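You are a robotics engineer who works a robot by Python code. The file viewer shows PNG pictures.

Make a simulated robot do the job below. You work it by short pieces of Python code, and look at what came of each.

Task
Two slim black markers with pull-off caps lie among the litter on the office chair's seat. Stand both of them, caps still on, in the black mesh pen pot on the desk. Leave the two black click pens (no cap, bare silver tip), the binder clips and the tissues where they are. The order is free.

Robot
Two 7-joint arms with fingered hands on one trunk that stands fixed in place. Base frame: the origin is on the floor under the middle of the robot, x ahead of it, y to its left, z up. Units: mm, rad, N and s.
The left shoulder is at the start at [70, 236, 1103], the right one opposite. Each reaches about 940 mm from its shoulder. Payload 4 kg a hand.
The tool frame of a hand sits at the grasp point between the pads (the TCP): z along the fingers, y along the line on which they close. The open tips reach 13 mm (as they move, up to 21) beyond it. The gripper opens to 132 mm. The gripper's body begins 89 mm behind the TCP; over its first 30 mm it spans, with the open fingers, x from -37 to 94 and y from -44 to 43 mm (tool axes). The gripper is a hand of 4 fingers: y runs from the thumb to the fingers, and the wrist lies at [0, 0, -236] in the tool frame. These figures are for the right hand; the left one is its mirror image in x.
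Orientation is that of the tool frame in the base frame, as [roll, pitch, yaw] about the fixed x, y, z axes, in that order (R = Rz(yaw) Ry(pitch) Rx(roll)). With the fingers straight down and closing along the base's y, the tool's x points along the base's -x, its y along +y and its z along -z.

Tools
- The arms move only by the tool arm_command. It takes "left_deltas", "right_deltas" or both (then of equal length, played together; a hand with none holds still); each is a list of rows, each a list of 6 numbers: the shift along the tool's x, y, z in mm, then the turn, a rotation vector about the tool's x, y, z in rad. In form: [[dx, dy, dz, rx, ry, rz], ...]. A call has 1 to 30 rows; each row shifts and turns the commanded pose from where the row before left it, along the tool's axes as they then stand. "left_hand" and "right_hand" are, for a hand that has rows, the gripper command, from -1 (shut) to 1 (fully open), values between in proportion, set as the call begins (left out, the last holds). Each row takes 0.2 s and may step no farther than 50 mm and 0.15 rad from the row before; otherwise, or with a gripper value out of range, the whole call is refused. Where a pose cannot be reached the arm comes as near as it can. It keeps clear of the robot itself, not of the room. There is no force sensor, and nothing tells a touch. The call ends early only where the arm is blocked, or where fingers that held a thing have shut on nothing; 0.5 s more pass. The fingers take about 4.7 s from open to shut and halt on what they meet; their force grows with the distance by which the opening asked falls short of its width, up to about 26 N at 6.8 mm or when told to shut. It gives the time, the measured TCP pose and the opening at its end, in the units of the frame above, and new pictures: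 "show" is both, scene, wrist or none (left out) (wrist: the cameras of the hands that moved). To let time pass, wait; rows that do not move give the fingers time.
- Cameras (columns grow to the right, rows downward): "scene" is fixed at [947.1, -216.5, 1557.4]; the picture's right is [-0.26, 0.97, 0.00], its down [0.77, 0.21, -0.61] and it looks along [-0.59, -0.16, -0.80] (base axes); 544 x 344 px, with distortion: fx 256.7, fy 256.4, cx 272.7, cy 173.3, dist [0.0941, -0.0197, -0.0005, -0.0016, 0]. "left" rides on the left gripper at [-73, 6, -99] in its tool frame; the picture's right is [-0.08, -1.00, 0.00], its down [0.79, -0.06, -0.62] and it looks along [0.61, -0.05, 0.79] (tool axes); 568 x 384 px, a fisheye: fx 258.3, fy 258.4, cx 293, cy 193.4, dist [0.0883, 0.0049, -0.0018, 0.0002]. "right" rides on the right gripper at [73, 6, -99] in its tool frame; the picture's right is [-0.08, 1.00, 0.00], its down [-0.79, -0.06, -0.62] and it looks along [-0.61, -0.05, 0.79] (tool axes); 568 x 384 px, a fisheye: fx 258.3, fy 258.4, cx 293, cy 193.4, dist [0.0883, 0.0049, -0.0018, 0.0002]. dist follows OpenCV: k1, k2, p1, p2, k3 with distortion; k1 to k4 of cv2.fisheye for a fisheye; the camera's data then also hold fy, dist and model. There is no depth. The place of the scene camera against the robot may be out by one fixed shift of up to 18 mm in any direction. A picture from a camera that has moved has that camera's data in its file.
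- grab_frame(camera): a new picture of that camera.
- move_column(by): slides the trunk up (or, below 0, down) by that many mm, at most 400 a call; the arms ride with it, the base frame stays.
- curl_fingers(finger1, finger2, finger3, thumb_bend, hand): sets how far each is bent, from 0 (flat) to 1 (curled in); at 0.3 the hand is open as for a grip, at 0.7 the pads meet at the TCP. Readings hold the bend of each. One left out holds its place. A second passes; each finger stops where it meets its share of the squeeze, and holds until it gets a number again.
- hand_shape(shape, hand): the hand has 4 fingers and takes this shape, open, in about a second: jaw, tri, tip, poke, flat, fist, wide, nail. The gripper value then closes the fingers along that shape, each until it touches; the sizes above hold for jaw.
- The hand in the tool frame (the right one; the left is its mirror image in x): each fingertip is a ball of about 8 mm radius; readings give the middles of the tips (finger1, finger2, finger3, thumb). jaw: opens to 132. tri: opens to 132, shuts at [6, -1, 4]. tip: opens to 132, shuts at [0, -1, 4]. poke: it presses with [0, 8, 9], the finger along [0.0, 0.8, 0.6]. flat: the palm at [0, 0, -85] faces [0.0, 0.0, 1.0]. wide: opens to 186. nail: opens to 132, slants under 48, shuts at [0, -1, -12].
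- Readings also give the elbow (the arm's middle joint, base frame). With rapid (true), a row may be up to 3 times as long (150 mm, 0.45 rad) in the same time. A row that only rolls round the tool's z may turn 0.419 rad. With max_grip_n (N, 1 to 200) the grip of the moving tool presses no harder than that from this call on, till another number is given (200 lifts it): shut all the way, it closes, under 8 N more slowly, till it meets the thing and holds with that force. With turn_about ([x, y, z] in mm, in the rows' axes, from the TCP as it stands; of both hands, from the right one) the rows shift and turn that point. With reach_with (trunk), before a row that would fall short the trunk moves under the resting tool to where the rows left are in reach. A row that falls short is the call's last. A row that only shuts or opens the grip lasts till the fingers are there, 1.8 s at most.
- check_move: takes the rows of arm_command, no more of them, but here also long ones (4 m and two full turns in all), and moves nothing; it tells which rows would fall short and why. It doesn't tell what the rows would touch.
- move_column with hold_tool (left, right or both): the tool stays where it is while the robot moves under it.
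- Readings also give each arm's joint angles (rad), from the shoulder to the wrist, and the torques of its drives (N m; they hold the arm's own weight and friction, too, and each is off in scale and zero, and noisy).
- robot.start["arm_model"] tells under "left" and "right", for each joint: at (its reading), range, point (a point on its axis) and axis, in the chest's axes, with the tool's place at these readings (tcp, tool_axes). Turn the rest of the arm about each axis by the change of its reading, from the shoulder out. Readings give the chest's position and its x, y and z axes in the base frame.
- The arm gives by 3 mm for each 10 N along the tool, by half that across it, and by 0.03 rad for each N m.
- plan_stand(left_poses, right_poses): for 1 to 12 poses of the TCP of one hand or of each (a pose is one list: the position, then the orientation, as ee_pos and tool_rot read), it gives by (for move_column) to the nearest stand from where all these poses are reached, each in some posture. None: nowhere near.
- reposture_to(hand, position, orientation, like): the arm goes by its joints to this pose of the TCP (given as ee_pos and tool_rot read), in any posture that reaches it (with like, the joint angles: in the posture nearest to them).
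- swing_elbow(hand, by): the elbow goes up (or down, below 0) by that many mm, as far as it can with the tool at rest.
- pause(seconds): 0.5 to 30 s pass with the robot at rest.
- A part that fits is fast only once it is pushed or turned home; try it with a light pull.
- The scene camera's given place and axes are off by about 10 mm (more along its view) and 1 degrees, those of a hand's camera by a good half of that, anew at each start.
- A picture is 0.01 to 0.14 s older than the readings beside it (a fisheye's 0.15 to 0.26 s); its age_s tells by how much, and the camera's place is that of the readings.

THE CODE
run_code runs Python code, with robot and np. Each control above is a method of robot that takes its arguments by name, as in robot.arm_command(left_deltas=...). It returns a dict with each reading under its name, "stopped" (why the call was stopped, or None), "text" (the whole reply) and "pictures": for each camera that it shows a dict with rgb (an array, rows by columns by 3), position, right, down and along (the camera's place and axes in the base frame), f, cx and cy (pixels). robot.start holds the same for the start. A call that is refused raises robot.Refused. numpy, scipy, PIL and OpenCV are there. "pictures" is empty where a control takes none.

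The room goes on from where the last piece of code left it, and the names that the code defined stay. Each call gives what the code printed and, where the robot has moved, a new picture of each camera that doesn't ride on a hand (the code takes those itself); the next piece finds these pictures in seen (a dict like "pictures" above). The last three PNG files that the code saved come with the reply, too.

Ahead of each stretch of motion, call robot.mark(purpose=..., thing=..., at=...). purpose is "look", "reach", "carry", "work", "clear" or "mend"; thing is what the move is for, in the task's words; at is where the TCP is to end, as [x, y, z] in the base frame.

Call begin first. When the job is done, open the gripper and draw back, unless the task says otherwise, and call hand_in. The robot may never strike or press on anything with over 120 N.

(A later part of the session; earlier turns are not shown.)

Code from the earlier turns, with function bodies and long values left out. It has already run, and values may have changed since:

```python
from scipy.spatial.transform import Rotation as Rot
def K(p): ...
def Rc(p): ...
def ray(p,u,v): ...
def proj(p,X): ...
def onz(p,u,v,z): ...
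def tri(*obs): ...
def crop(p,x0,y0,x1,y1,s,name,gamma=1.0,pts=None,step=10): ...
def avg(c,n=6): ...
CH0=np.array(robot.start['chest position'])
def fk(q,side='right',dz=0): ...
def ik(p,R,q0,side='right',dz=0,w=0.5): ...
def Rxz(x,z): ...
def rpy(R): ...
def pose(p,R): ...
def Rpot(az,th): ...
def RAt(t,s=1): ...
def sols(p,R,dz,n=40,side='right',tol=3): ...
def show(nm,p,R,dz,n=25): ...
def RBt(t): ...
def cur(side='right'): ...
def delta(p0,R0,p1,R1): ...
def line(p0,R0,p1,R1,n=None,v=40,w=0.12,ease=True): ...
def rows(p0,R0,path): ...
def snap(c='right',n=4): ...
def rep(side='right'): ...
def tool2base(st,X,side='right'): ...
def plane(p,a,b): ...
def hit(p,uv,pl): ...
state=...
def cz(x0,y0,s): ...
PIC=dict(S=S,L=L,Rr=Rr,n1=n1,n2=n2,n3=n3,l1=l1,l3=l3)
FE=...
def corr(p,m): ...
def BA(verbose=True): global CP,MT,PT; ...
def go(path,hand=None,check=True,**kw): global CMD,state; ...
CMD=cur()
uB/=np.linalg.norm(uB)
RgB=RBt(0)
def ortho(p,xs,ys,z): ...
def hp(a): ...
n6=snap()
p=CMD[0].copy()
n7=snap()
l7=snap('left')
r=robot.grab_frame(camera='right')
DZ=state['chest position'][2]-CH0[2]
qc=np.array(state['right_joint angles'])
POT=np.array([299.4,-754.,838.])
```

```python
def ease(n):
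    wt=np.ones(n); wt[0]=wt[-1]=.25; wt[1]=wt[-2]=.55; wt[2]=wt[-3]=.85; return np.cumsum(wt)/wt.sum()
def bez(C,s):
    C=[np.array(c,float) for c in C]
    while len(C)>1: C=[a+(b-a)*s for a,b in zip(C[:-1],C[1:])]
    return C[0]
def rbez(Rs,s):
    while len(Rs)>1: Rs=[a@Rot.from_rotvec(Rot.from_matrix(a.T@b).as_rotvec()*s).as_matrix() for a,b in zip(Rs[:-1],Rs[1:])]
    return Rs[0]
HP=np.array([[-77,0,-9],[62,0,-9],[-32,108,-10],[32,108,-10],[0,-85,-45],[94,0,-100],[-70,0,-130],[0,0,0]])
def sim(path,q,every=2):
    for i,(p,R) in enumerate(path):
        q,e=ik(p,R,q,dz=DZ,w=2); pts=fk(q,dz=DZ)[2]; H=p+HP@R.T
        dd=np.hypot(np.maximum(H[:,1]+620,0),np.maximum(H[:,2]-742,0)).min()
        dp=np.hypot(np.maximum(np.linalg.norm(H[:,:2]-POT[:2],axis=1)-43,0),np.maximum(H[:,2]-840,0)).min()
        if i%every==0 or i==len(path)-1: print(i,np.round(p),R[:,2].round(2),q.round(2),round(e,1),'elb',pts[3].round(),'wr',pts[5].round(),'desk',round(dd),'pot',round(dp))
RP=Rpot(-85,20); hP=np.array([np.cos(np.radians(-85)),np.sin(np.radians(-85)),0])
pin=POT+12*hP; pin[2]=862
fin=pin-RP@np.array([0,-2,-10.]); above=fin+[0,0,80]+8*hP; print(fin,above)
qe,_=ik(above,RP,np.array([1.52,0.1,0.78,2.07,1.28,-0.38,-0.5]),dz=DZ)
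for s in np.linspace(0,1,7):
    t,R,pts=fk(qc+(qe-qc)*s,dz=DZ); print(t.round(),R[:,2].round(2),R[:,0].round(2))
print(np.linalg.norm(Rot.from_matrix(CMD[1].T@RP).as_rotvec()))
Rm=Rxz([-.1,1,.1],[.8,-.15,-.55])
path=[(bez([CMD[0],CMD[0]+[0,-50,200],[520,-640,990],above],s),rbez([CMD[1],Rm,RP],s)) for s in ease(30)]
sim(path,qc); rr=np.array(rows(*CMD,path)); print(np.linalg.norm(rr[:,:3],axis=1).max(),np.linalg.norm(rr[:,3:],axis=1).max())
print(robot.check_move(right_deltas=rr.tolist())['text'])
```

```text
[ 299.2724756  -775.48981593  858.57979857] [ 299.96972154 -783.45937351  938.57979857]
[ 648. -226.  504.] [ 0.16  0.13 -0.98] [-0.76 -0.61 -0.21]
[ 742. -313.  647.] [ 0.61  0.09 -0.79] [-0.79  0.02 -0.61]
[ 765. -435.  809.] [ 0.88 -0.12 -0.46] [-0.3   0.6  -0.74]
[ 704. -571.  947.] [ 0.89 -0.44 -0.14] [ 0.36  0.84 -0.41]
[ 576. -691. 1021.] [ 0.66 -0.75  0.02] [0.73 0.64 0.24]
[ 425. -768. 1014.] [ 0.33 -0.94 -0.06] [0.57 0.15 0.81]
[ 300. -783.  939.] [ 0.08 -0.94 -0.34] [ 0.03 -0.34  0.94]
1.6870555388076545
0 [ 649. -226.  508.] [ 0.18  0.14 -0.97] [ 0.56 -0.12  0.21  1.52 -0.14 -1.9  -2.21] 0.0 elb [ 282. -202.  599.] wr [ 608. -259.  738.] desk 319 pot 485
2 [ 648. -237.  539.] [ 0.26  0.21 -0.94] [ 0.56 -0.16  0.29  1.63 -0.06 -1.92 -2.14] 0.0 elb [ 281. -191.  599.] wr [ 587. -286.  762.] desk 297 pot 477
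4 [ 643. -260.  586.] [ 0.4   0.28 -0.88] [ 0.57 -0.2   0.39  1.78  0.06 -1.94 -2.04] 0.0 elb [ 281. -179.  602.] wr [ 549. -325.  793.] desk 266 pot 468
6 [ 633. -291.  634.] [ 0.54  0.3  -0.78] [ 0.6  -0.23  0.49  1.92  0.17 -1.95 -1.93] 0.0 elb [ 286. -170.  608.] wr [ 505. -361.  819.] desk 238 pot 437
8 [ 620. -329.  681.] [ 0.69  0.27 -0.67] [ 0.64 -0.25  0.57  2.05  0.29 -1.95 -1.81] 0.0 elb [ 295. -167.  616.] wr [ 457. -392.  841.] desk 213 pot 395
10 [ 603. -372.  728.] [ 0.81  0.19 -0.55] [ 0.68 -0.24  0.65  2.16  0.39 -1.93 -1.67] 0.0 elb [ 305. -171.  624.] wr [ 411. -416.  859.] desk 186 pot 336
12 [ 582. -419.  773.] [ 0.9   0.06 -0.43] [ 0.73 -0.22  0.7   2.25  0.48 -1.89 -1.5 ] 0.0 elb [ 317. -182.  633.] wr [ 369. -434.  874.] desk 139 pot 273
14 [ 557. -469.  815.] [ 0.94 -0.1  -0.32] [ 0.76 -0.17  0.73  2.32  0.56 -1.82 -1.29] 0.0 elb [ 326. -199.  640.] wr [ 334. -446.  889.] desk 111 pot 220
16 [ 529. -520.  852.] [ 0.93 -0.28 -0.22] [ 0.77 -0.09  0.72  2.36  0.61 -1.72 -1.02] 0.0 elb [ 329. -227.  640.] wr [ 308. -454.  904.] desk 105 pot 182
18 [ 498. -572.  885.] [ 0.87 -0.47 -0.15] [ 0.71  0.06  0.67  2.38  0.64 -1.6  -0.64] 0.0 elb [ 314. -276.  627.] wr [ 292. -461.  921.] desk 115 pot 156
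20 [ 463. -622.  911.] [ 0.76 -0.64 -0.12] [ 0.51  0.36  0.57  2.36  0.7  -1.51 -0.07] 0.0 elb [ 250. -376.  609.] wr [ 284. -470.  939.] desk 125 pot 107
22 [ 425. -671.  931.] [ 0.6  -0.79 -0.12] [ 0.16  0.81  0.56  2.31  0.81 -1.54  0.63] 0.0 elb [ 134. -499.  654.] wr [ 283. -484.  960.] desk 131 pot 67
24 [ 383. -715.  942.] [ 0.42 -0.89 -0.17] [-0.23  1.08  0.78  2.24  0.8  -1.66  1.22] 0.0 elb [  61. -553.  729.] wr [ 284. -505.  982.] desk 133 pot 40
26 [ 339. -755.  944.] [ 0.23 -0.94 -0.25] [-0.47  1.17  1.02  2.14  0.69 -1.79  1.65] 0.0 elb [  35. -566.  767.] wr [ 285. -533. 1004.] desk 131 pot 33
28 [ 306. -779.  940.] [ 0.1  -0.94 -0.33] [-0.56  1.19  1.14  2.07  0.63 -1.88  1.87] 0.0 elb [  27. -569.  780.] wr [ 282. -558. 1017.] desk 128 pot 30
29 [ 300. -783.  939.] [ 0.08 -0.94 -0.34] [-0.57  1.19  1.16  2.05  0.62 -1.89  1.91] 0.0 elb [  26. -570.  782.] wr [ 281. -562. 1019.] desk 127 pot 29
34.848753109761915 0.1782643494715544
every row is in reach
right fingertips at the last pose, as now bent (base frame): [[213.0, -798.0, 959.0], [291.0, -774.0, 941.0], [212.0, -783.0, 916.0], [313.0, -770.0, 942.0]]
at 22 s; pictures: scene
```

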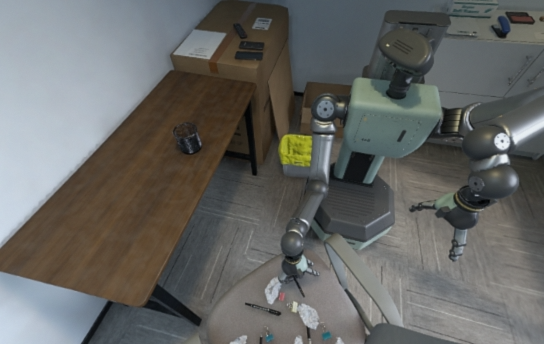

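```python
def orth(R): u,s,v=np.linalg.svd(R); return u@v
def jpath(qa,qb,A,B,ss,dq=None,dp=None):
    out=[]; ta,Ra,_=fk(qa,dz=DZ); tb,Rb,_=fk(qb,dz=DZ)
    ea=Rot.from_matrix(orth(Ra).T@A[1]).as_rotvec(); eb=Rot.from_matrix(orth(Rb).T@B[1]).as_rotvec()
    for s in ss:
        t,R,_=fk(qa+(qb-qa)*s+(0 if dq is None else np.array(dq)*4*s*(1-s)),dz=DZ)
        out.append((t+(A[0]-ta)*(1-s)+(B[0]-tb)*s+(0 if dp is None else np.array(dp)*6.75*s*s*(1-s)),orth(R)@Rot.from_rotvec(ea*(1-s)+eb*s).as_matrix()))
    return out
path=jpath(qc,qe,CMD,(above,RP),ease(30),dq=[0,0,0,0,0,0,-.9],dp=[-25,10,-55])
sim(path,qc); rr=np.array(rows(*CMD,path)); print(np.linalg.norm(rr[:,:3],axis=1).max(),np.linalg.norm(rr[:,3:],axis=1).max())
print(robot.check_move(right_deltas=rr.tolist())['text'])
path2=[(bez([CMD[0],CMD[0]+[60,-50,200],[600,-700,1000],above],s),rbez([CMD[1],RP],s)) for s in ease(30)]
sim(path2,qc,3); print(robot.check_move(right_deltas=rows(*CMD,path2))['text'])
```

```text
0 [ 656. -228.  509.] [ 0.19  0.13 -0.97] [ 0.57 -0.11  0.21  1.51 -0.16 -1.89 -2.23] 0.0 elb [ 284. -204.  600.] wr [ 611. -259.  739.] desk 319 pot 485
2 [ 689. -251.  548.] [ 0.33  0.14 -0.93] [ 0.62 -0.11  0.27  1.53 -0.16 -1.81 -2.26] 0.0 elb [ 297. -207.  610.] wr [ 610. -284.  769.] desk 294 pot 478
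4 [ 727. -290.  609.] [ 0.53  0.12 -0.84] [ 0.68 -0.1   0.34  1.58 -0.15 -1.7  -2.28] 0.0 elb [ 312. -213.  623.] wr [ 602. -318.  807.] desk 252 pot 467
6 [ 751. -336.  672.] [ 0.69  0.06 -0.72] [ 0.73 -0.08  0.39  1.63 -0.12 -1.58 -2.26] 0.0 elb [ 323. -222.  634.] wr [ 587. -350.  841.] desk 203 pot 451
8 [ 759. -389.  735.] [ 0.82 -0.04 -0.57] [ 0.76 -0.05  0.44  1.69 -0.07 -1.47 -2.21] 0.0 elb [ 331. -232.  642.] wr [ 565. -380.  871.] desk 156 pot 430
10 [ 750. -445.  797.] [ 0.89 -0.16 -0.42] [ 0.78 -0.02  0.47  1.76  0.01 -1.37 -2.13] 0.0 elb [ 336. -243.  648.] wr [ 538. -408.  896.] desk 131 pot 406
12 [ 724. -504.  852.] [ 0.92 -0.29 -0.27] [ 0.81  0.01  0.51  1.83  0.13 -1.27 -2.04] 0.0 elb [ 340. -254.  654.] wr [ 507. -434.  916.] desk 131 pot 359
14 [ 683. -562.  900.] [ 0.89 -0.44 -0.14] [ 0.83  0.03  0.54  1.89  0.28 -1.18 -1.94] 0.0 elb [ 346. -264.  661.] wr [ 474. -458.  933.] desk 127 pot 296
16 [ 631. -618.  936.] [ 0.81 -0.59 -0.04] [ 0.88  0.04  0.58  1.94  0.45 -1.09 -1.84] 0.0 elb [ 355. -269.  675.] wr [ 439. -479.  947.] desk 146 pot 235
18 [ 569. -668.  961.] [ 0.7  -0.72  0.01] [ 0.97  0.04  0.65  1.99  0.61 -1.   -1.73] 0.0 elb [ 370. -269.  698.] wr [ 405. -499.  958.] desk 151 pot 182
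20 [ 504. -711.  973.] [ 0.56 -0.83  0.02] [ 1.08  0.03  0.73  2.02  0.74 -0.9  -1.58] 0.0 elb [ 388. -267.  731.] wr [ 372. -515.  968.] desk 148 pot 142
22 [ 439. -745.  974.] [ 0.41 -0.91 -0.02] [ 1.21  0.03  0.81  2.04  0.84 -0.79 -1.38] 0.0 elb [ 403. -268.  773.] wr [ 341. -530.  979.] desk 149 pot 116
24 [ 380. -769.  966.] [ 0.27 -0.96 -0.1 ] [ 1.36  0.03  0.88  2.05  0.93 -0.66 -1.13] 0.0 elb [ 414. -272.  820.] wr [ 315. -543.  990.] desk 161 pot 80
26 [ 331. -781.  952.] [ 0.16 -0.96 -0.22] [ 1.51  0.05  0.94  2.04  1.   -0.5  -0.81] 0.0 elb [ 417. -278.  870.] wr [ 294. -554. 1004.] desk 143 pot 45
28 [ 304. -784.  941.] [ 0.09 -0.94 -0.32] [ 1.61  0.06  0.96  2.02  1.04 -0.38 -0.55] 0.0 elb [ 415. -282.  907.] wr [ 282. -561. 1017.] desk 129 pot 31
29 [ 300. -783.  939.] [ 0.08 -0.94 -0.34] [ 1.63  0.06  0.97  2.02  1.05 -0.36 -0.5 ] 0.0 elb [ 414. -282.  913.] wr [ 281. -562. 1019.] desk 127 pot 29
42.79030222391177 0.27300222165730315
every row is in reach
right fingertips at the last pose, as now bent (base frame): [[214.0, -798.0, 959.0], [291.0, -774.0, 941.0], [212.0, -782.0, 916.0], [314.0, -770.0, 942.0]]
0 [ 651. -226.  508.] [ 0.16  0.12 -0.98] [ 0.58 -0.1   0.19  1.49 -0.16 -1.91 -2.22] 0.0 elb [ 286. -206.  601.] wr [ 614. -254.  739.] desk 323 pot 486
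3 [ 662. -249.  563.] [ 0.1   0.01 -0.99] [ 0.7   0.01  0.03  1.42 -0.   -2.01 -2.35] 9.9 elb [ 319. -240.  629.] wr [ 640. -251.  791.] desk 306 pot 481
6 [ 665. -297.  635.] [ 0.04 -0.13 -0.99] [ 0.87  0.12 -0.07  1.26  0.   -2.01 -2.47] 53.6 elb [ 355. -276.  676.] wr [ 676. -270.  840.] desk 266 pot 456
9 [ 655. -362.  707.] [-0.   -0.28 -0.96] [ 1.23  0.22 -0.22  0.8   0.   -2.01 -2.65] 85.1 elb [ 402. -305.  789.] wr [ 740. -314.  913.] desk 212 pot 416
12 [ 632. -438.  776.] [-0.03 -0.42 -0.91] [ 1.74  0.3  -0.05  0.03 -1.31 -2.01 -1.65] 59.7 elb [ 393. -339.  959.] wr [ 703. -358.  986.] desk 152 pot 363
15 [ 596. -518.  838.] [-0.04 -0.55 -0.83] [ 1.85  0.4  -0.24  0.03 -1.34 -2.01 -1.88] 67.0 elb [ 373. -365.  991.] wr [ 674. -419. 1037.] desk 140 pot 272
18 [ 548. -598.  889.] [-0.04 -0.67 -0.74] [ 1.96  0.51 -0.41  0.03 -1.47 -2.01 -2.01] 70.8 elb [ 346. -395. 1018.] wr [ 628. -481. 1078.] desk 132 pot 182
21 [ 486. -672.  926.] [-0.02 -0.78 -0.63] [ 2.08  0.6  -0.63  0.03 -1.47 -1.95 -2.24] 89.1 elb [ 317. -418. 1042.] wr [ 580. -541. 1118.] desk 131 pot 120
24 [ 410. -733.  945.] [ 0.02 -0.86 -0.5 ] [ 2.24  0.67 -1.37  0.03 -1.47 -1.37 -2.46] 125.0 elb [ 294. -429. 1060.] wr [ 519. -614. 1136.] desk 141 pot 74
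27 [ 326. -775.  943.] [ 0.07 -0.92 -0.38] [ 2.34  0.71 -2.28  0.03 -1.47 -0.53 -2.55] 171.7 elb [ 285. -446. 1053.] wr [ 441. -686. 1143.] desk 133 pot 35
29 [ 300. -783.  939.] [ 0.08 -0.94 -0.34] [ 2.36  0.73 -2.57  0.03 -1.47 -0.25 -2.56] 187.3 elb [ 281. -454. 1047.] wr [ 416. -704. 1147.] desk 127 pot 29
right hand would fall short: row 4, 5, 6, 7, 8, 9, 10, 11, 12, 13, 14, 15, 16, 17, 18, 19, 20, 21, 22, 23, 24, 25, 26, 28, 30 (row 4: joint 6 at its end (1 is at the shoulder); short by 15.0 mm and 0.035 rad; another posture of the arm reaches the last pose; with reach_with the robot looks for a place from which the rows are in reach)
right fingertips at the last pose, as now bent (base frame): [[213.0, -799.0, 959.0], [290.0, -774.0, 941.0], [212.0, -783.0, 916.0], [313.0, -770.0, 942.0]]
at 22 s; pictures: scene
```

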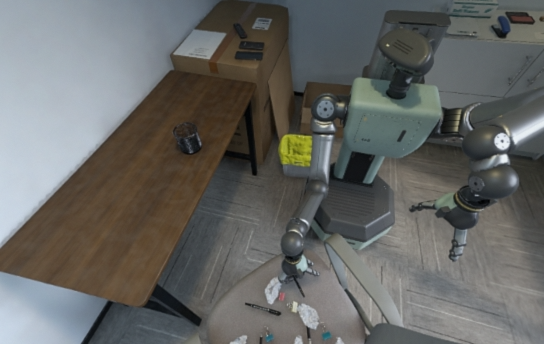

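```python
def resample(start,dense,v=42,w=.125,n=None):
    pts=[start]+list(dense); rr=np.array(rows(*start,dense))
    c=np.r_[0,np.cumsum(np.maximum(np.linalg.norm(rr[:,:3],axis=1)/v,np.linalg.norm(rr[:,3:],axis=1)/w)+1e-9)]
    if n is None: n=max(6,int(np.ceil(c[-1]+2.7)))
    out=[]
    for s in ease(n)*c[-1]:
        i=min(np.searchsorted(c,s,'right')-1,len(c)-2); f=(s-c[i])/(c[i+1]-c[i])
        out.append((bez([pts[i][0],pts[i+1][0]],f),rbez([pts[i][1],pts[i+1][1]],f)))
    return out
ss=np.linspace(0,1,101)[1:]
dense=jpath(qc,qe,CMD,(above,RP),ss,dq=[0,0,0,0,0,0,-.25],dp=[-10,10,-60])
dense=[(p+np.array([-25,0,0])*6.75*s*(1-s)**2,R) for (p,R),s in zip(dense,ss)]
seg1=resample(CMD,dense[:74]); seg2=resample(dense[73],dense[74:],v=36)
print(len(seg1),len(seg2)); sim(seg1+seg2,qc,4)
q=qc
for p,R in seg1+seg2: q,e=ik(p,R,q,dz=DZ,w=2)
if fk(q,dz=DZ)[2][3][1]>-380:
    go(seg1); n8=snap(); crop(n8,0,0,568,384,3,'a.png',.7,step=20)
```

```text
30 14
0 [ 654. -227.  508.] [ 0.19  0.13 -0.97] [ 0.57 -0.11  0.2   1.51 -0.15 -1.89 -2.22] 0.0 elb [ 283. -204.  599.] wr [ 610. -259.  738.] desk 319 pot 485
4 [ 703. -277.  590.] [ 0.47  0.13 -0.87] [ 0.63 -0.1   0.29  1.62 -0.05 -1.76 -2.1 ] 0.0 elb [ 299. -211.  611.] wr [ 592. -308.  796.] desk 256 pot 475
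8 [ 736. -351.  689.] [ 0.74  0.03 -0.68] [ 0.7  -0.08  0.38  1.72  0.09 -1.59 -1.96] 0.0 elb [ 316. -219.  627.] wr [ 562. -359.  849.] desk 183 pot 463
12 [ 735. -435.  784.] [ 0.89 -0.13 -0.44] [ 0.77 -0.08  0.47  1.81  0.23 -1.41 -1.81] 0.0 elb [ 334. -224.  645.] wr [ 526. -404.  889.] desk 120 pot 403
16 [ 702. -521.  864.] [ 0.91 -0.34 -0.23] [ 0.86 -0.08  0.57  1.88  0.36 -1.25 -1.66] 0.0 elb [ 352. -225.  669.] wr [ 486. -442.  918.] desk 97 pot 335
20 [ 642. -602.  922.] [ 0.84 -0.54 -0.07] [ 0.98 -0.1   0.69  1.94  0.47 -1.09 -1.5 ] 0.0 elb [ 373. -222.  701.] wr [ 444. -473.  938.] desk 108 pot 252
24 [ 566. -671.  957.] [ 0.69 -0.73  0.02] [ 1.11 -0.1   0.81  1.99  0.56 -0.94 -1.31] 0.0 elb [ 392. -223.  738.] wr [ 404. -500.  954.] desk 130 pot 182
28 [ 497. -719.  970.] [ 0.53 -0.85  0.02] [ 1.23 -0.09  0.88  2.02  0.64 -0.82 -1.14] 0.0 elb [ 405. -230.  775.] wr [ 371. -518.  965.] desk 146 pot 136
32 [ 458. -739.  970.] [ 0.44 -0.9  -0.01] [ 1.29 -0.08  0.92  2.04  0.7  -0.75 -1.05] 0.0 elb [ 411. -235.  798.] wr [ 354. -527.  972.] desk 156 pot 105
36 [ 383. -770.  962.] [ 0.26 -0.96 -0.11] [ 1.45 -0.04  0.98  2.05  0.81 -0.59 -0.84] 0.0 elb [ 419. -248.  850.] wr [ 321. -544.  988.] desk 157 pot 59
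40 [ 321. -783.  945.] [ 0.12 -0.96 -0.27] [ 1.62  0.    1.02  2.04  0.93 -0.42 -0.63] 0.0 elb [ 417. -264.  908.] wr [ 291. -557. 1009.] desk 133 pot 35
43 [ 300. -783.  939.] [ 0.08 -0.94 -0.34] [ 1.69  0.02  1.03  2.03  0.98 -0.33 -0.53] 0.0 elb [ 413. -270.  932.] wr [ 281. -562. 1019.] desk 127 pot 29
t 29.2 stopped None pos [492.1, -720.4, 969.1] rot [1.554, -0.367, 0.554] w 6.0
 q [1.269, -0.108, 0.916, 2.03, 0.637, -0.803, -1.159] tq [16.82, 1.73, -9.84, 1.39, -1.73, 0.03, -0.4] elbow [408.4, -224.0, 784.3] chest [2.8, -1.3, 872.9]
 tips [[23.0, 88.2, -0.9], [-0.2, 8.6, -10.8], [-23.4, 88.4, -1.4], [0.6, -14.1, -12.9]] [0.16, 0.74, 0.15, 0.9]
 err [ 0.6  1.2 -0.8] [ 0.001 -0.003  0.003]
at 29 s; pictures: scene, a.png
```

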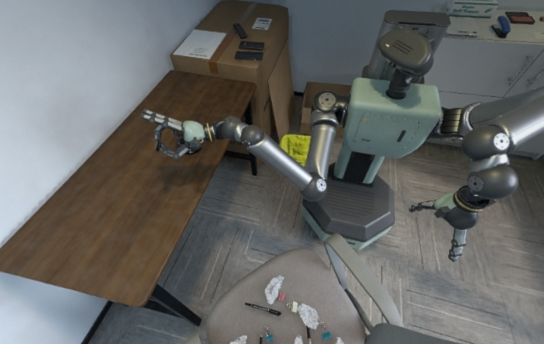

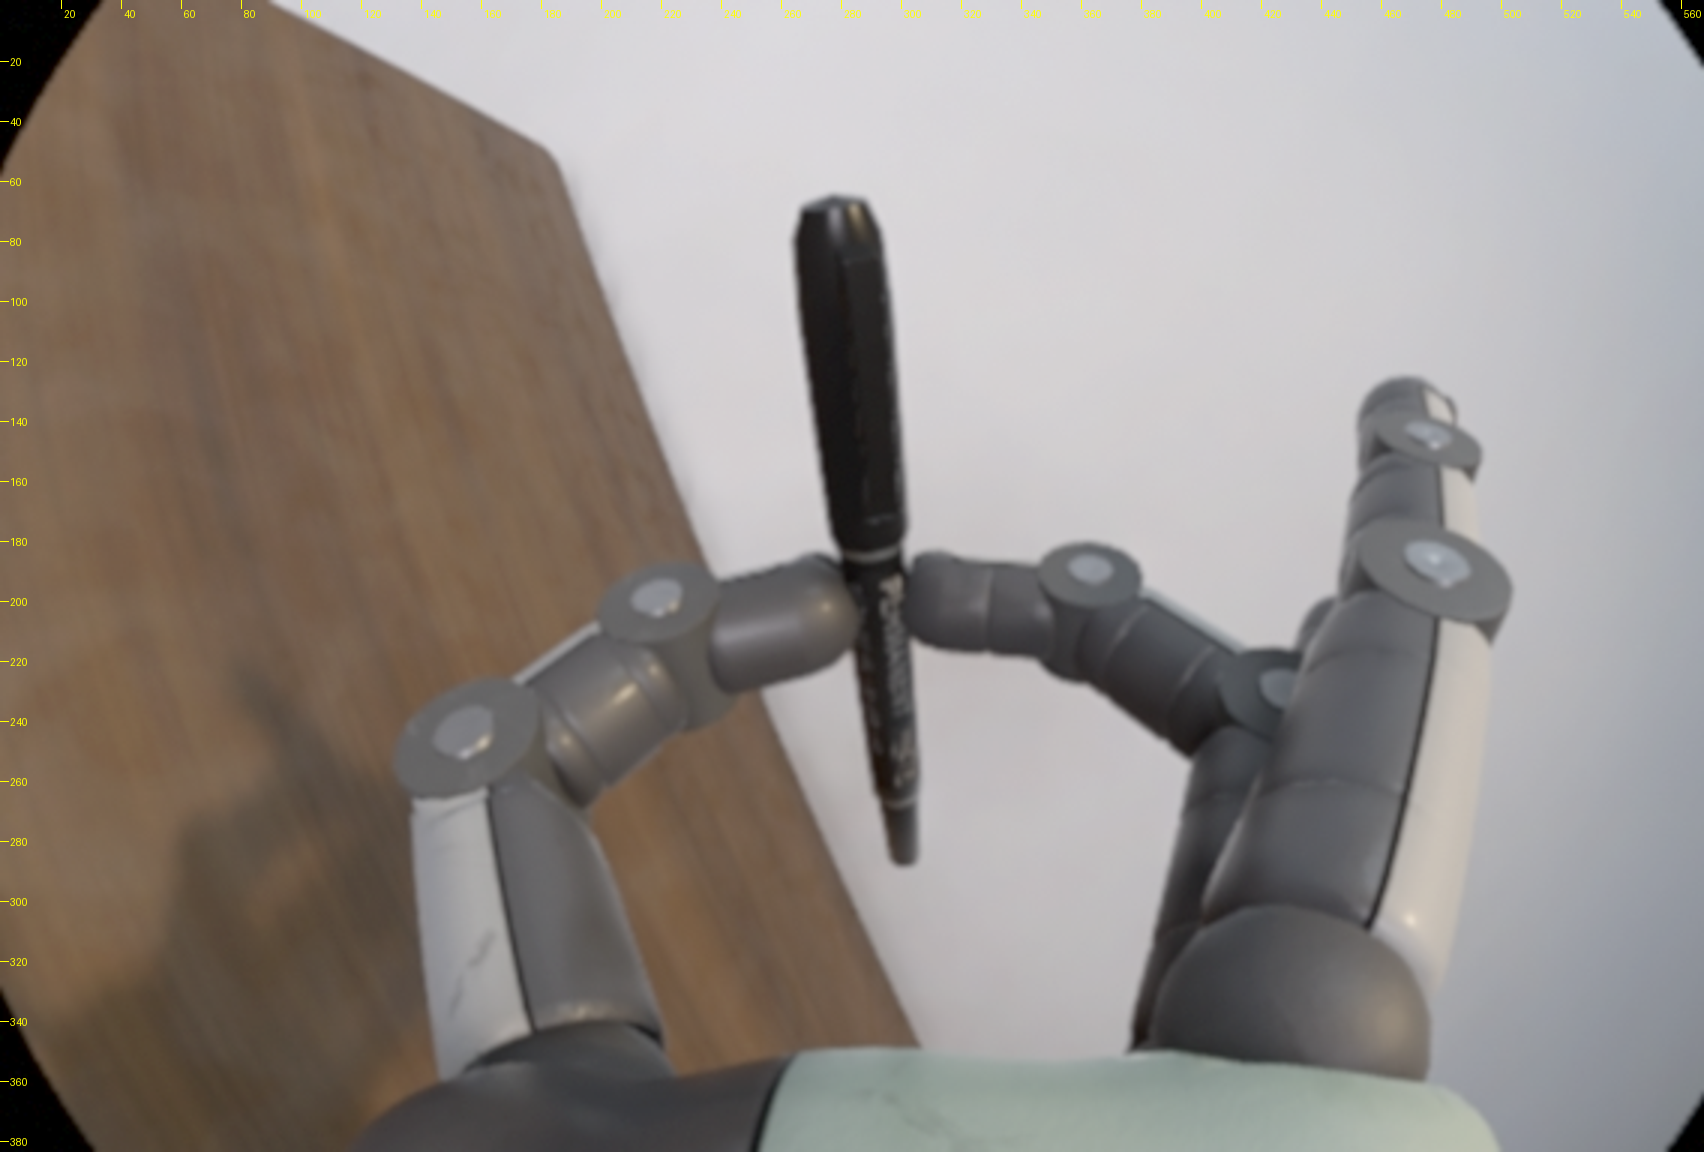

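```python
go(seg2); n9=snap()
a=np.linspace(0,2*np.pi,24,endpoint=False); ring=lambda c,r:np.array(c)+r*np.c_[np.cos(a),np.sin(a),0*a]
c9=corr(n9,MT['right']); crop(n9,150,130,450,384,5,'a.png',.7,pts=np.r_[proj(c9,ring(POT,41.5)),proj(c9,ring([*POT[:2],745],40))])
s9=snap('scene'); crop(s9,140,70,260,170,11,'b.png',.7)
```

```text
t 32.5 stopped None pos [301.1, -783.3, 938.3] rot [-3.134, -1.223, -1.493] w 6.0
 q [1.728, 0.003, 1.052, 2.033, 0.939, -0.321, -0.543] tq [13.24, -1.79, -9.8, -2.88, -1.75, -0.72, -0.4] elbow [409.6, -265.1, 944.6] chest [2.6, -1.4, 872.4]
 tips [[23.0, 88.2, -0.9], [-0.2, 8.6, -10.8], [-23.4, 88.4, -1.4], [0.6, -14.1, -12.9]] [0.16, 0.74, 0.15, 0.9]
 err [ 1.1  0.2 -0.3] [-0.001 -0.003 -0.002]
at 32 s; pictures: scene, a.png, b.png
```

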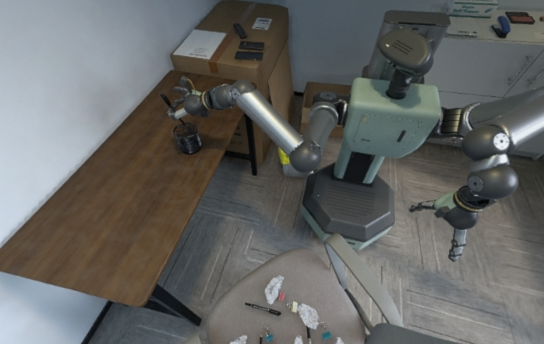

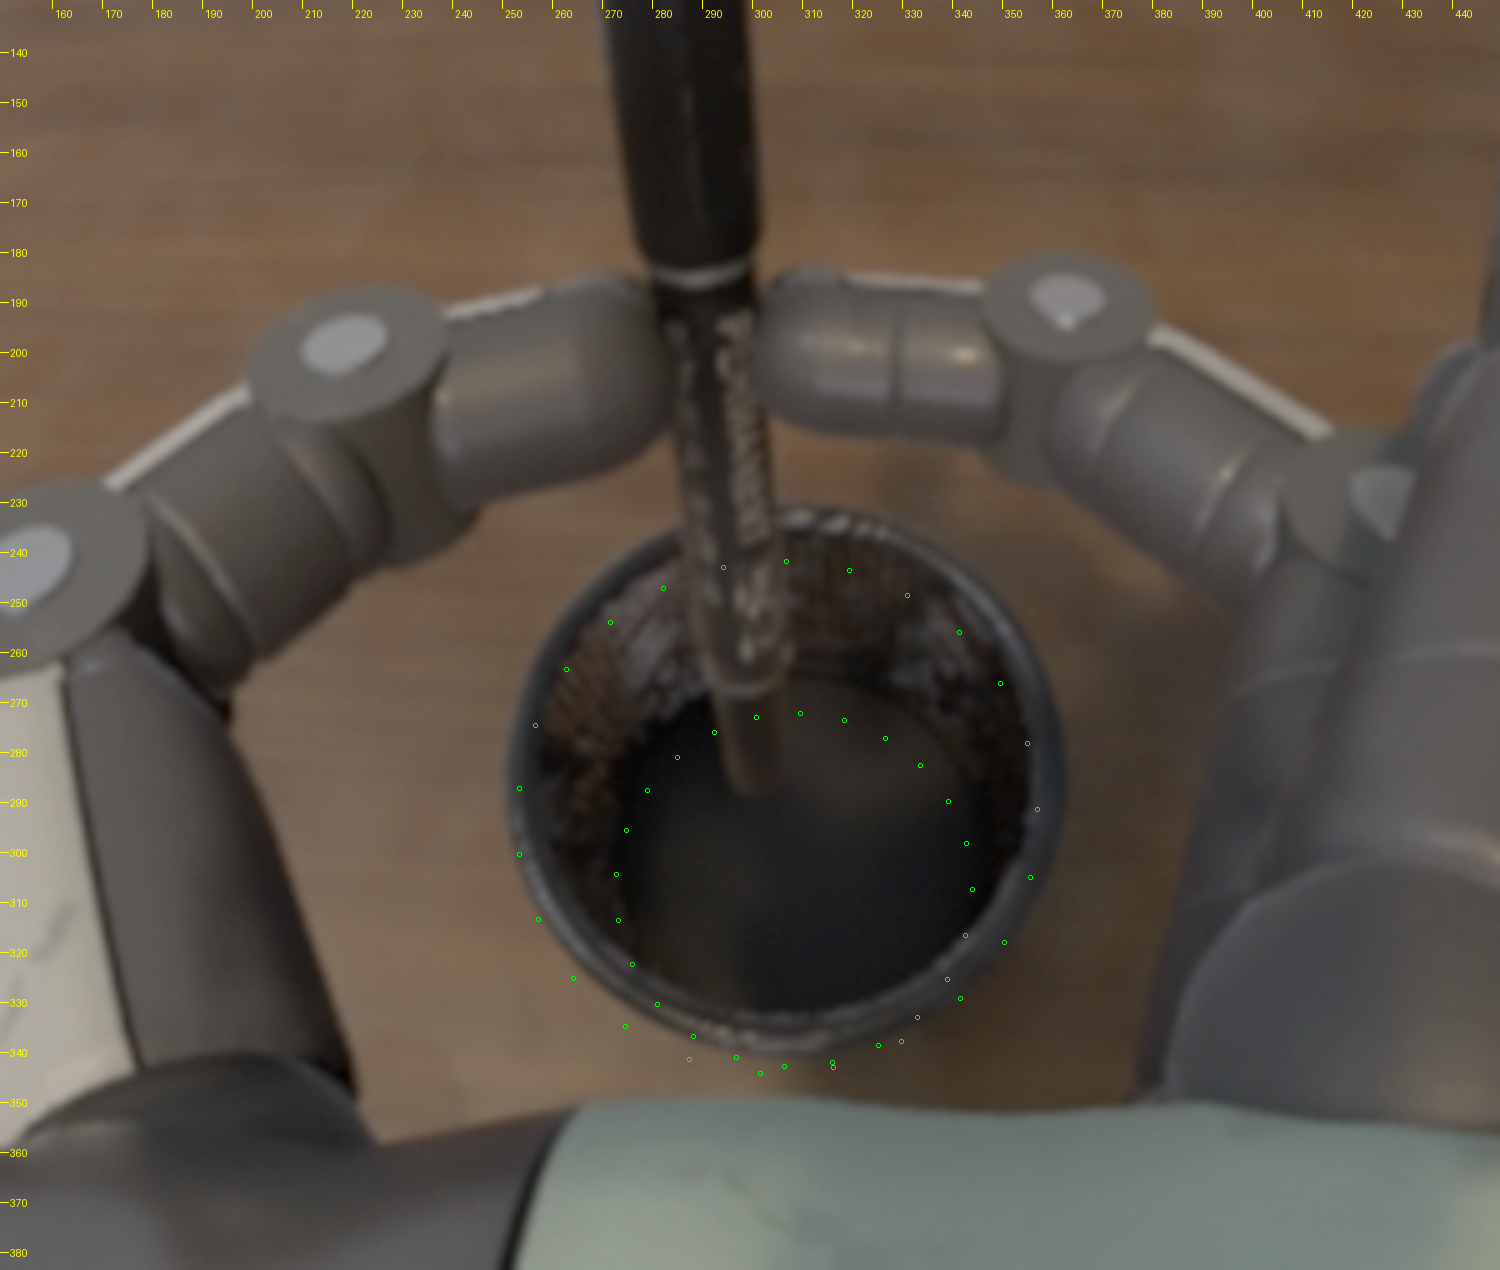

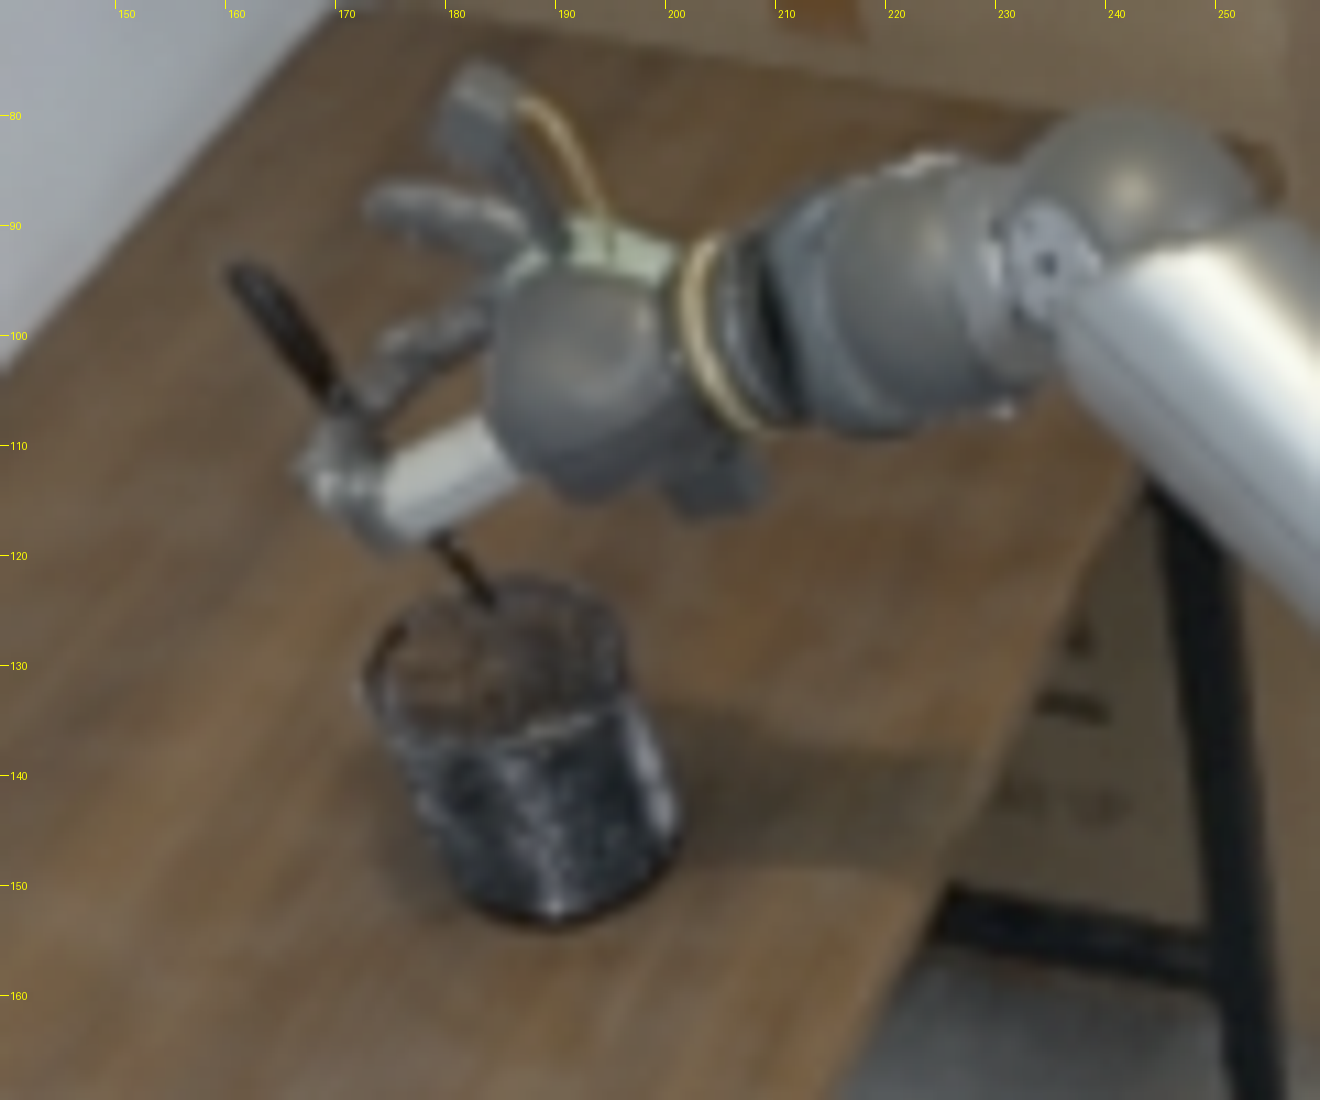

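```python
PIC['n9']=n9; f9=cz(150,130,5); FE['rim']['n9']=f9(785,780)
PIC['s9']=s9; FE['heldtail']=dict(n9=f9(754,785),s9=cz(140,70,11)(492,604))
BA()
p,R=cur(); print('tail in tool',R.T@(PT['heldtail']-p))
for uv in [(517,780),(1053,780),(785,517),(785,1042)]: print(onz(CP['n9'],*f9(*uv),PT['rim'][2]).round(1))
```

```text
cost 33.3807049991658 276
scene [-8.63050e+00  6.00200e-01  1.39123e+01 -3.30000e-03 -1.40000e-03
  1.03000e-02]
left [ 6.6250e-01 -3.5156e+00  1.1445e+00  1.8000e-03  8.0000e-03  8.6000e-03]
right [ 1.2399e+00 -7.2830e-01 -7.9767e+00  8.1000e-03 -1.2200e-02 -2.2000e-03]
Atail [ 770.5 -387.6  468.9] [1.3 1.1 1.3] {'S': 0.2, 'Rr': 0.4, 'n1': 0.2, 'n2': 0.3, 'n3': 0.2, 'l1': 0.4, 'l3': 0.2, 'n4': 0.2}
Acap [ 770.1 -249.5  469.5] [1.4 0.9 1.5] {'S': 0.3, 'Rr': 0.6, 'n1': 0.3, 'n2': 0.7, 'n3': 0.1, 'l1': 0.3, 'l3': 0.4}
Aring1 [ 771.1 -360.4  468.8] [1.3 1.1 1.3] {'S': 0.4, 'Rr': 0.2, 'n1': 0.4, 'n2': 0.3, 'n3': 0.2, 'n4': 0.2}
Aring2 [ 770.  -297.7  469.9] [1.5 0.9 1.4] {'S': 0.4, 'Rr': 0.8, 'n1': 0.7, 'n2': 0.3, 'n3': 0.1, 'n4': 0.4}
Bcap [ 618.7 -248.1  470.4] [0.7 0.7 1.6] {'S': 0.1, 'Rr': 0.6, 'n1': 0.6, 'n3': 0.6, 'l1': 0.3, 'l3': 0.4, 'L': 0.3, 'n4': 0.4}
Bring2 [ 657.  -218.   473.8] [1.  0.9 1.7] {'S': 0.1, 'n3': 0.1, 'l1': 0.8, 'l3': 0.5, 'n4': 0.3}
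Bring1 [ 704.5 -180.   473.3] [1.1 0.9 1.4] {'S': 0.2, 'n2': 0.4, 'n3': 0.4, 'l1': 0.3, 'l3': 1.8, 'n4': 0.4}
red [ 714.6 -259.   468.1] [1.2 0.9 1.5] {'S': 0.1, 'Rr': 0.3, 'n1': 0.4, 'n2': 0.5, 'n3': 0.3, 'l1': 0.2, 'l3': 0.2}
teal1 [ 849.7 -270.8  469.6] [1.5 1.1 1.5] {'S': 0.1, 'Rr': 0.1, 'n2': 0.2, 'n3': 0.2, 'l1': 0.2, 'l3': 0.1}
teal2 [793.2 -81.3 471.3] [1.2 1.1 1.3] {'S': 0.2, 'n1': 0.1, 'n2': 1.1, 'n3': 0.2, 'l1': 0.3, 'l3': 0.5, 'n4': 0.6}
pen1grip [ 856.5 -298.3  470.9] [1.7 1.1 1.4] {'S': 1.0, 'Rr': 0.3, 'n2': 0.3, 'n3': 0.3, 'l1': 0.3, 'l3': 0.1, 'n4': 0.5}
pen1end [ 975.9 -272.3  469.1] [2.8 1.6 2.8] {'Rr': 0.8, 'n2': 0.1, 'l1': 0.2, 'l3': 0.5}
rim [ 298.4 -757.8  834.7] [0.7 1.2 3. ] {'S': 0.1, 'Rr': 1.0, 'L': 0.6, 'n9': 0.2}
bot [ 299.1 -758.6  743.3] [1.3 2.3 3.6] {'S': 0.7, 'Rr': 0.2, 'L': 0.1}
heldtail [ 301.1 -750.4  865.8] [0.7 1.5 5.5] {'n9': 0.1, 's9': 0.3}
tail in tool [-79.35495441  -2.63656937  -6.13020428]
[ 342.6 -755.4  834.7]
[ 254.9 -758.9  834.7]
[ 300.4 -804.8  834.7]
[ 296.3 -716.7  834.7]
at 32 s; pictures: none, as the robot has not moved
```

```python
POT=np.array([298.5,-759,837.])
pin=POT+10*hP; pin[2]=858
fin=pin-RP@np.array([0,-2,-10.]); print(fin)
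go(line(*CMD,fin,RP,n=6)); n10=snap()
crop(n10,100,130,500,384,4,'a.png',.6)
s10=snap('scene'); crop(s10,140,70,260,170,11,'b.png',.7)
```

```text
[ 298.19816411 -778.49742653  854.57979857]
t 34.1 stopped None pos [299.2, -778.9, 853.8] rot [-3.136, -1.223, -1.49] w 6.0
 q [1.546, -0.033, 1.192, 2.14, 0.834, -0.471, -0.403] tq [14.87, 0.48, -10.45, -1.27, -1.7, -0.54, -0.39] elbow [418.3, -255.9, 878.3] chest [2.6, -1.5, 872.4]
 tips [[23.0, 88.2, -0.9], [-0.2, 8.6, -10.8], [-23.4, 88.4, -1.4], [0.6, -14.1, -12.9]] [0.16, 0.74, 0.15, 0.9]
 err [ 1.  -0.4 -0.8] [-0.001 -0.002 -0.001]
at 34 s; pictures: scene, a.png, b.png
```

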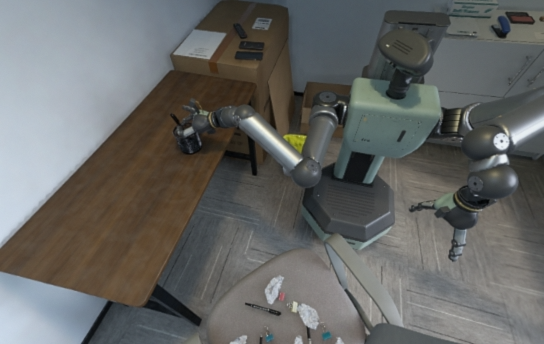

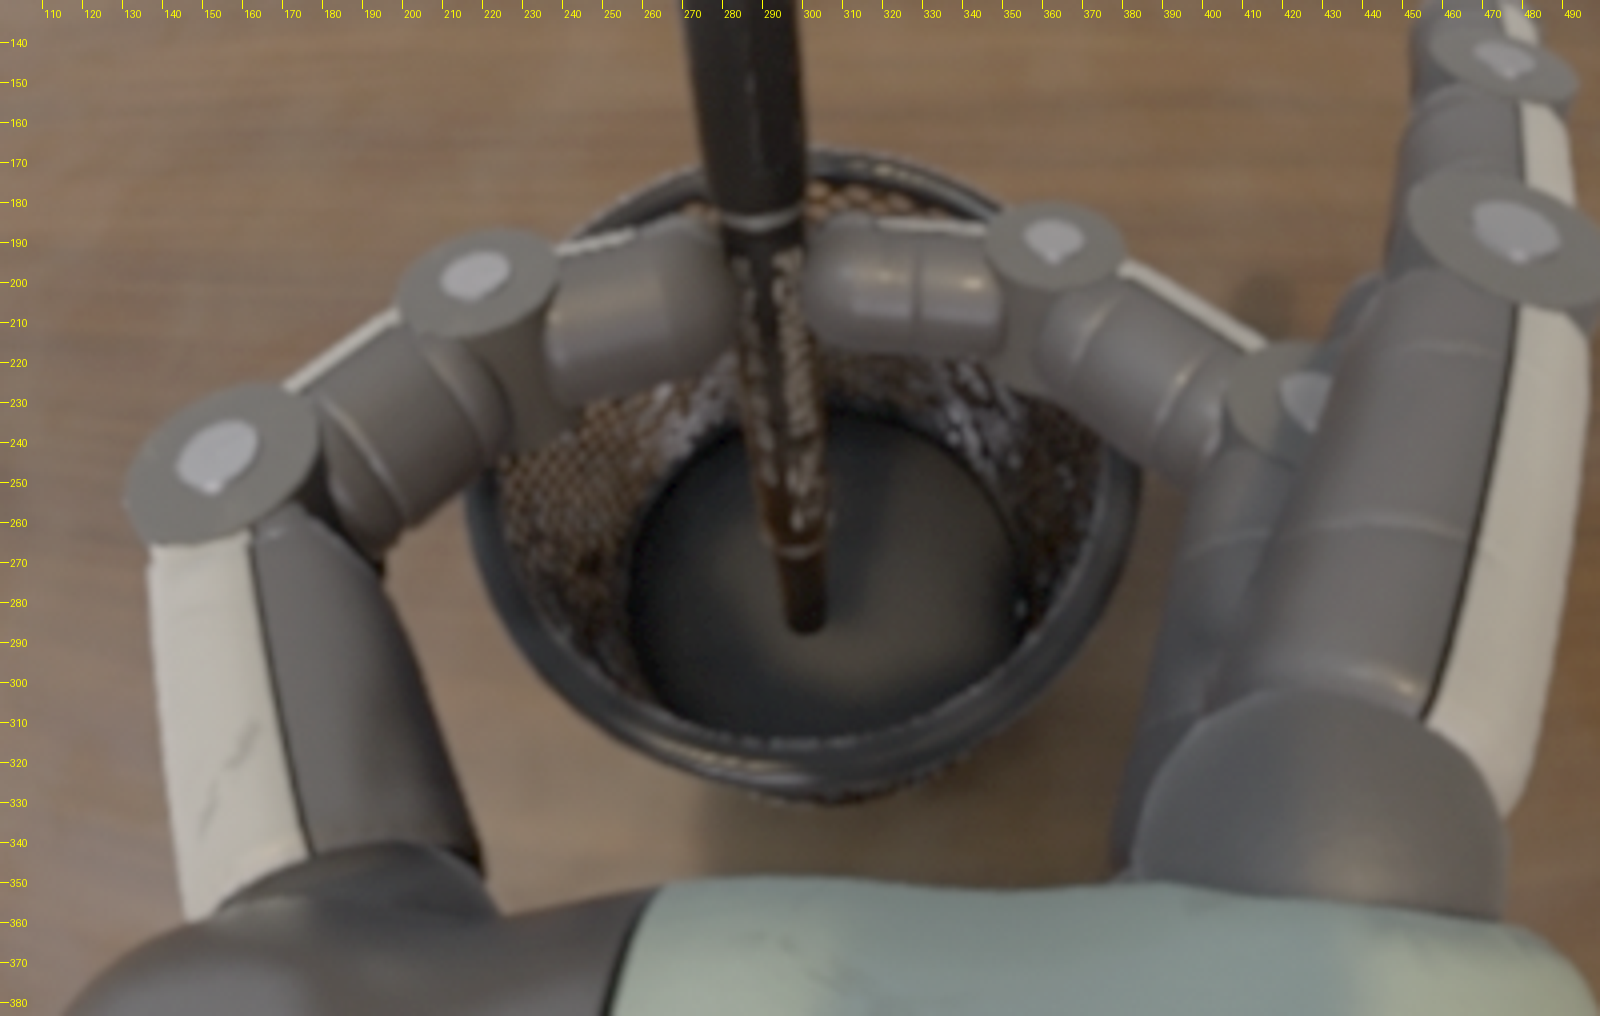

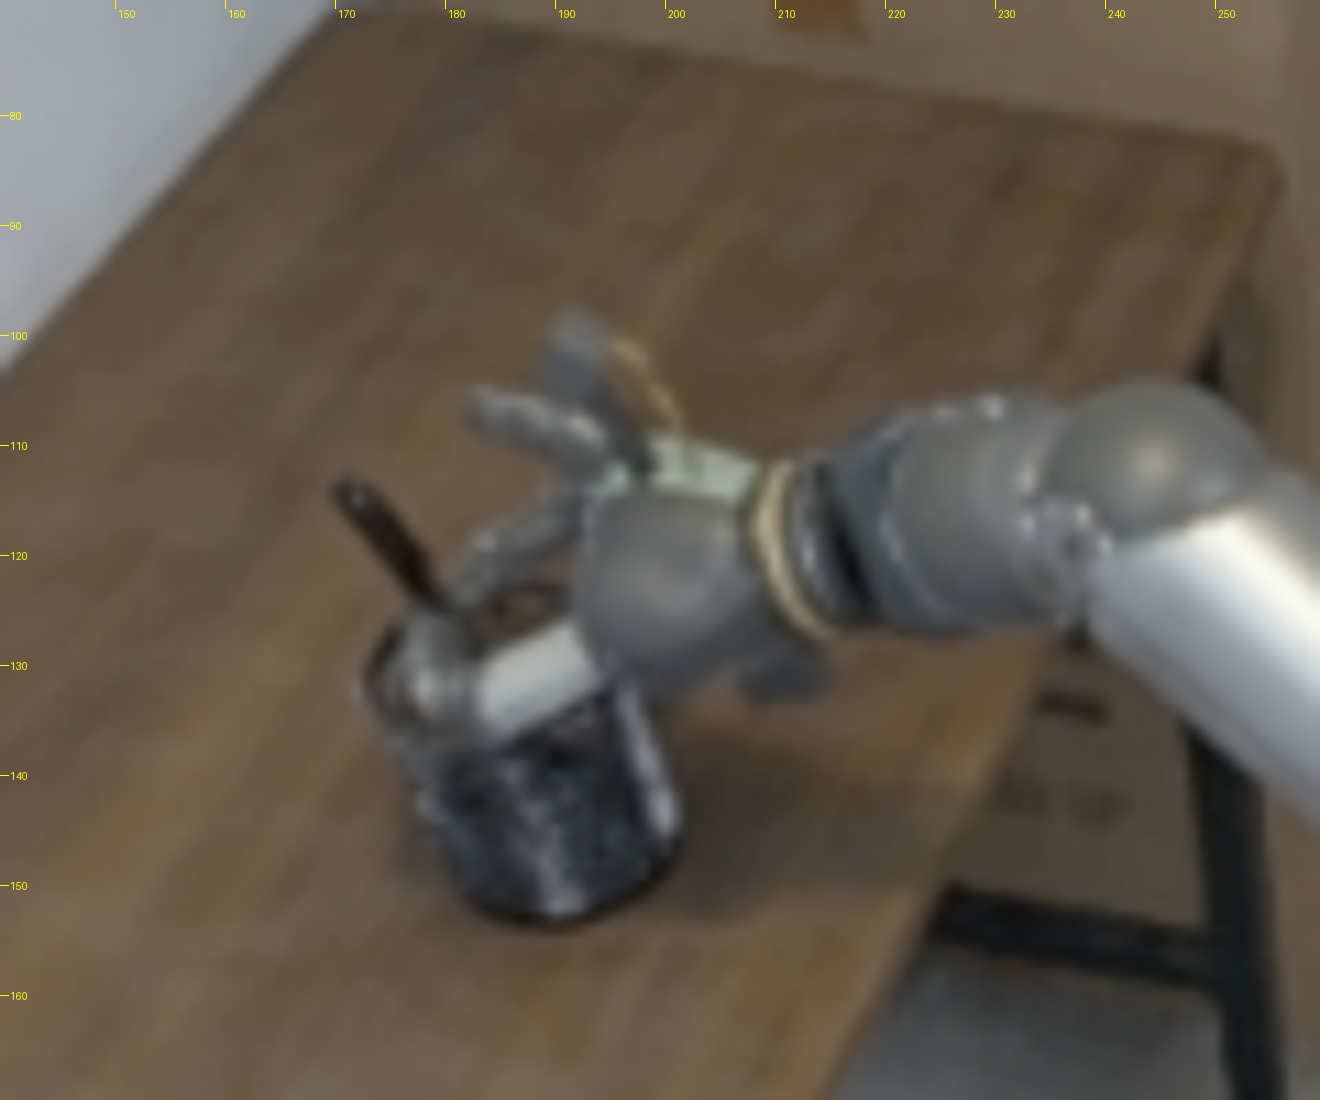

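```python
robot.mark(purpose='clear',thing='slim black marker (near one)',at=[float(v) for v in fin])
go([CMD],hand=-0.62,check=False); n11=snap()
crop(n11,100,100,500,384,4,'a.png',.6)
s11=snap('scene'); crop(s11,140,70,260,170,11,'b.png',.7)
```

```text
t 35.8 stopped None pos [299.0, -778.8, 854.1] rot [-3.138, -1.223, -1.49] w 25.0
 q [1.548, -0.033, 1.192, 2.14, 0.834, -0.469, -0.403] tq [14.95, -0.08, -10.38, -1.08, -1.71, -0.52, -0.41] elbow [414.4, -253.2, 879.7] chest [2.6, -1.5, 872.4]
 tips [[23.0, 95.9, -5.6], [0.0, 19.3, -10.8], [-23.0, 100.3, -8.9], [0.0, -21.9, -13.3]] [0.07, 0.68, 0.03, 0.51]
 err [ 0.8 -0.3 -0.5] [-0.001 -0.001 -0.003]
at 36 s; pictures: scene, a.png, b.png
```

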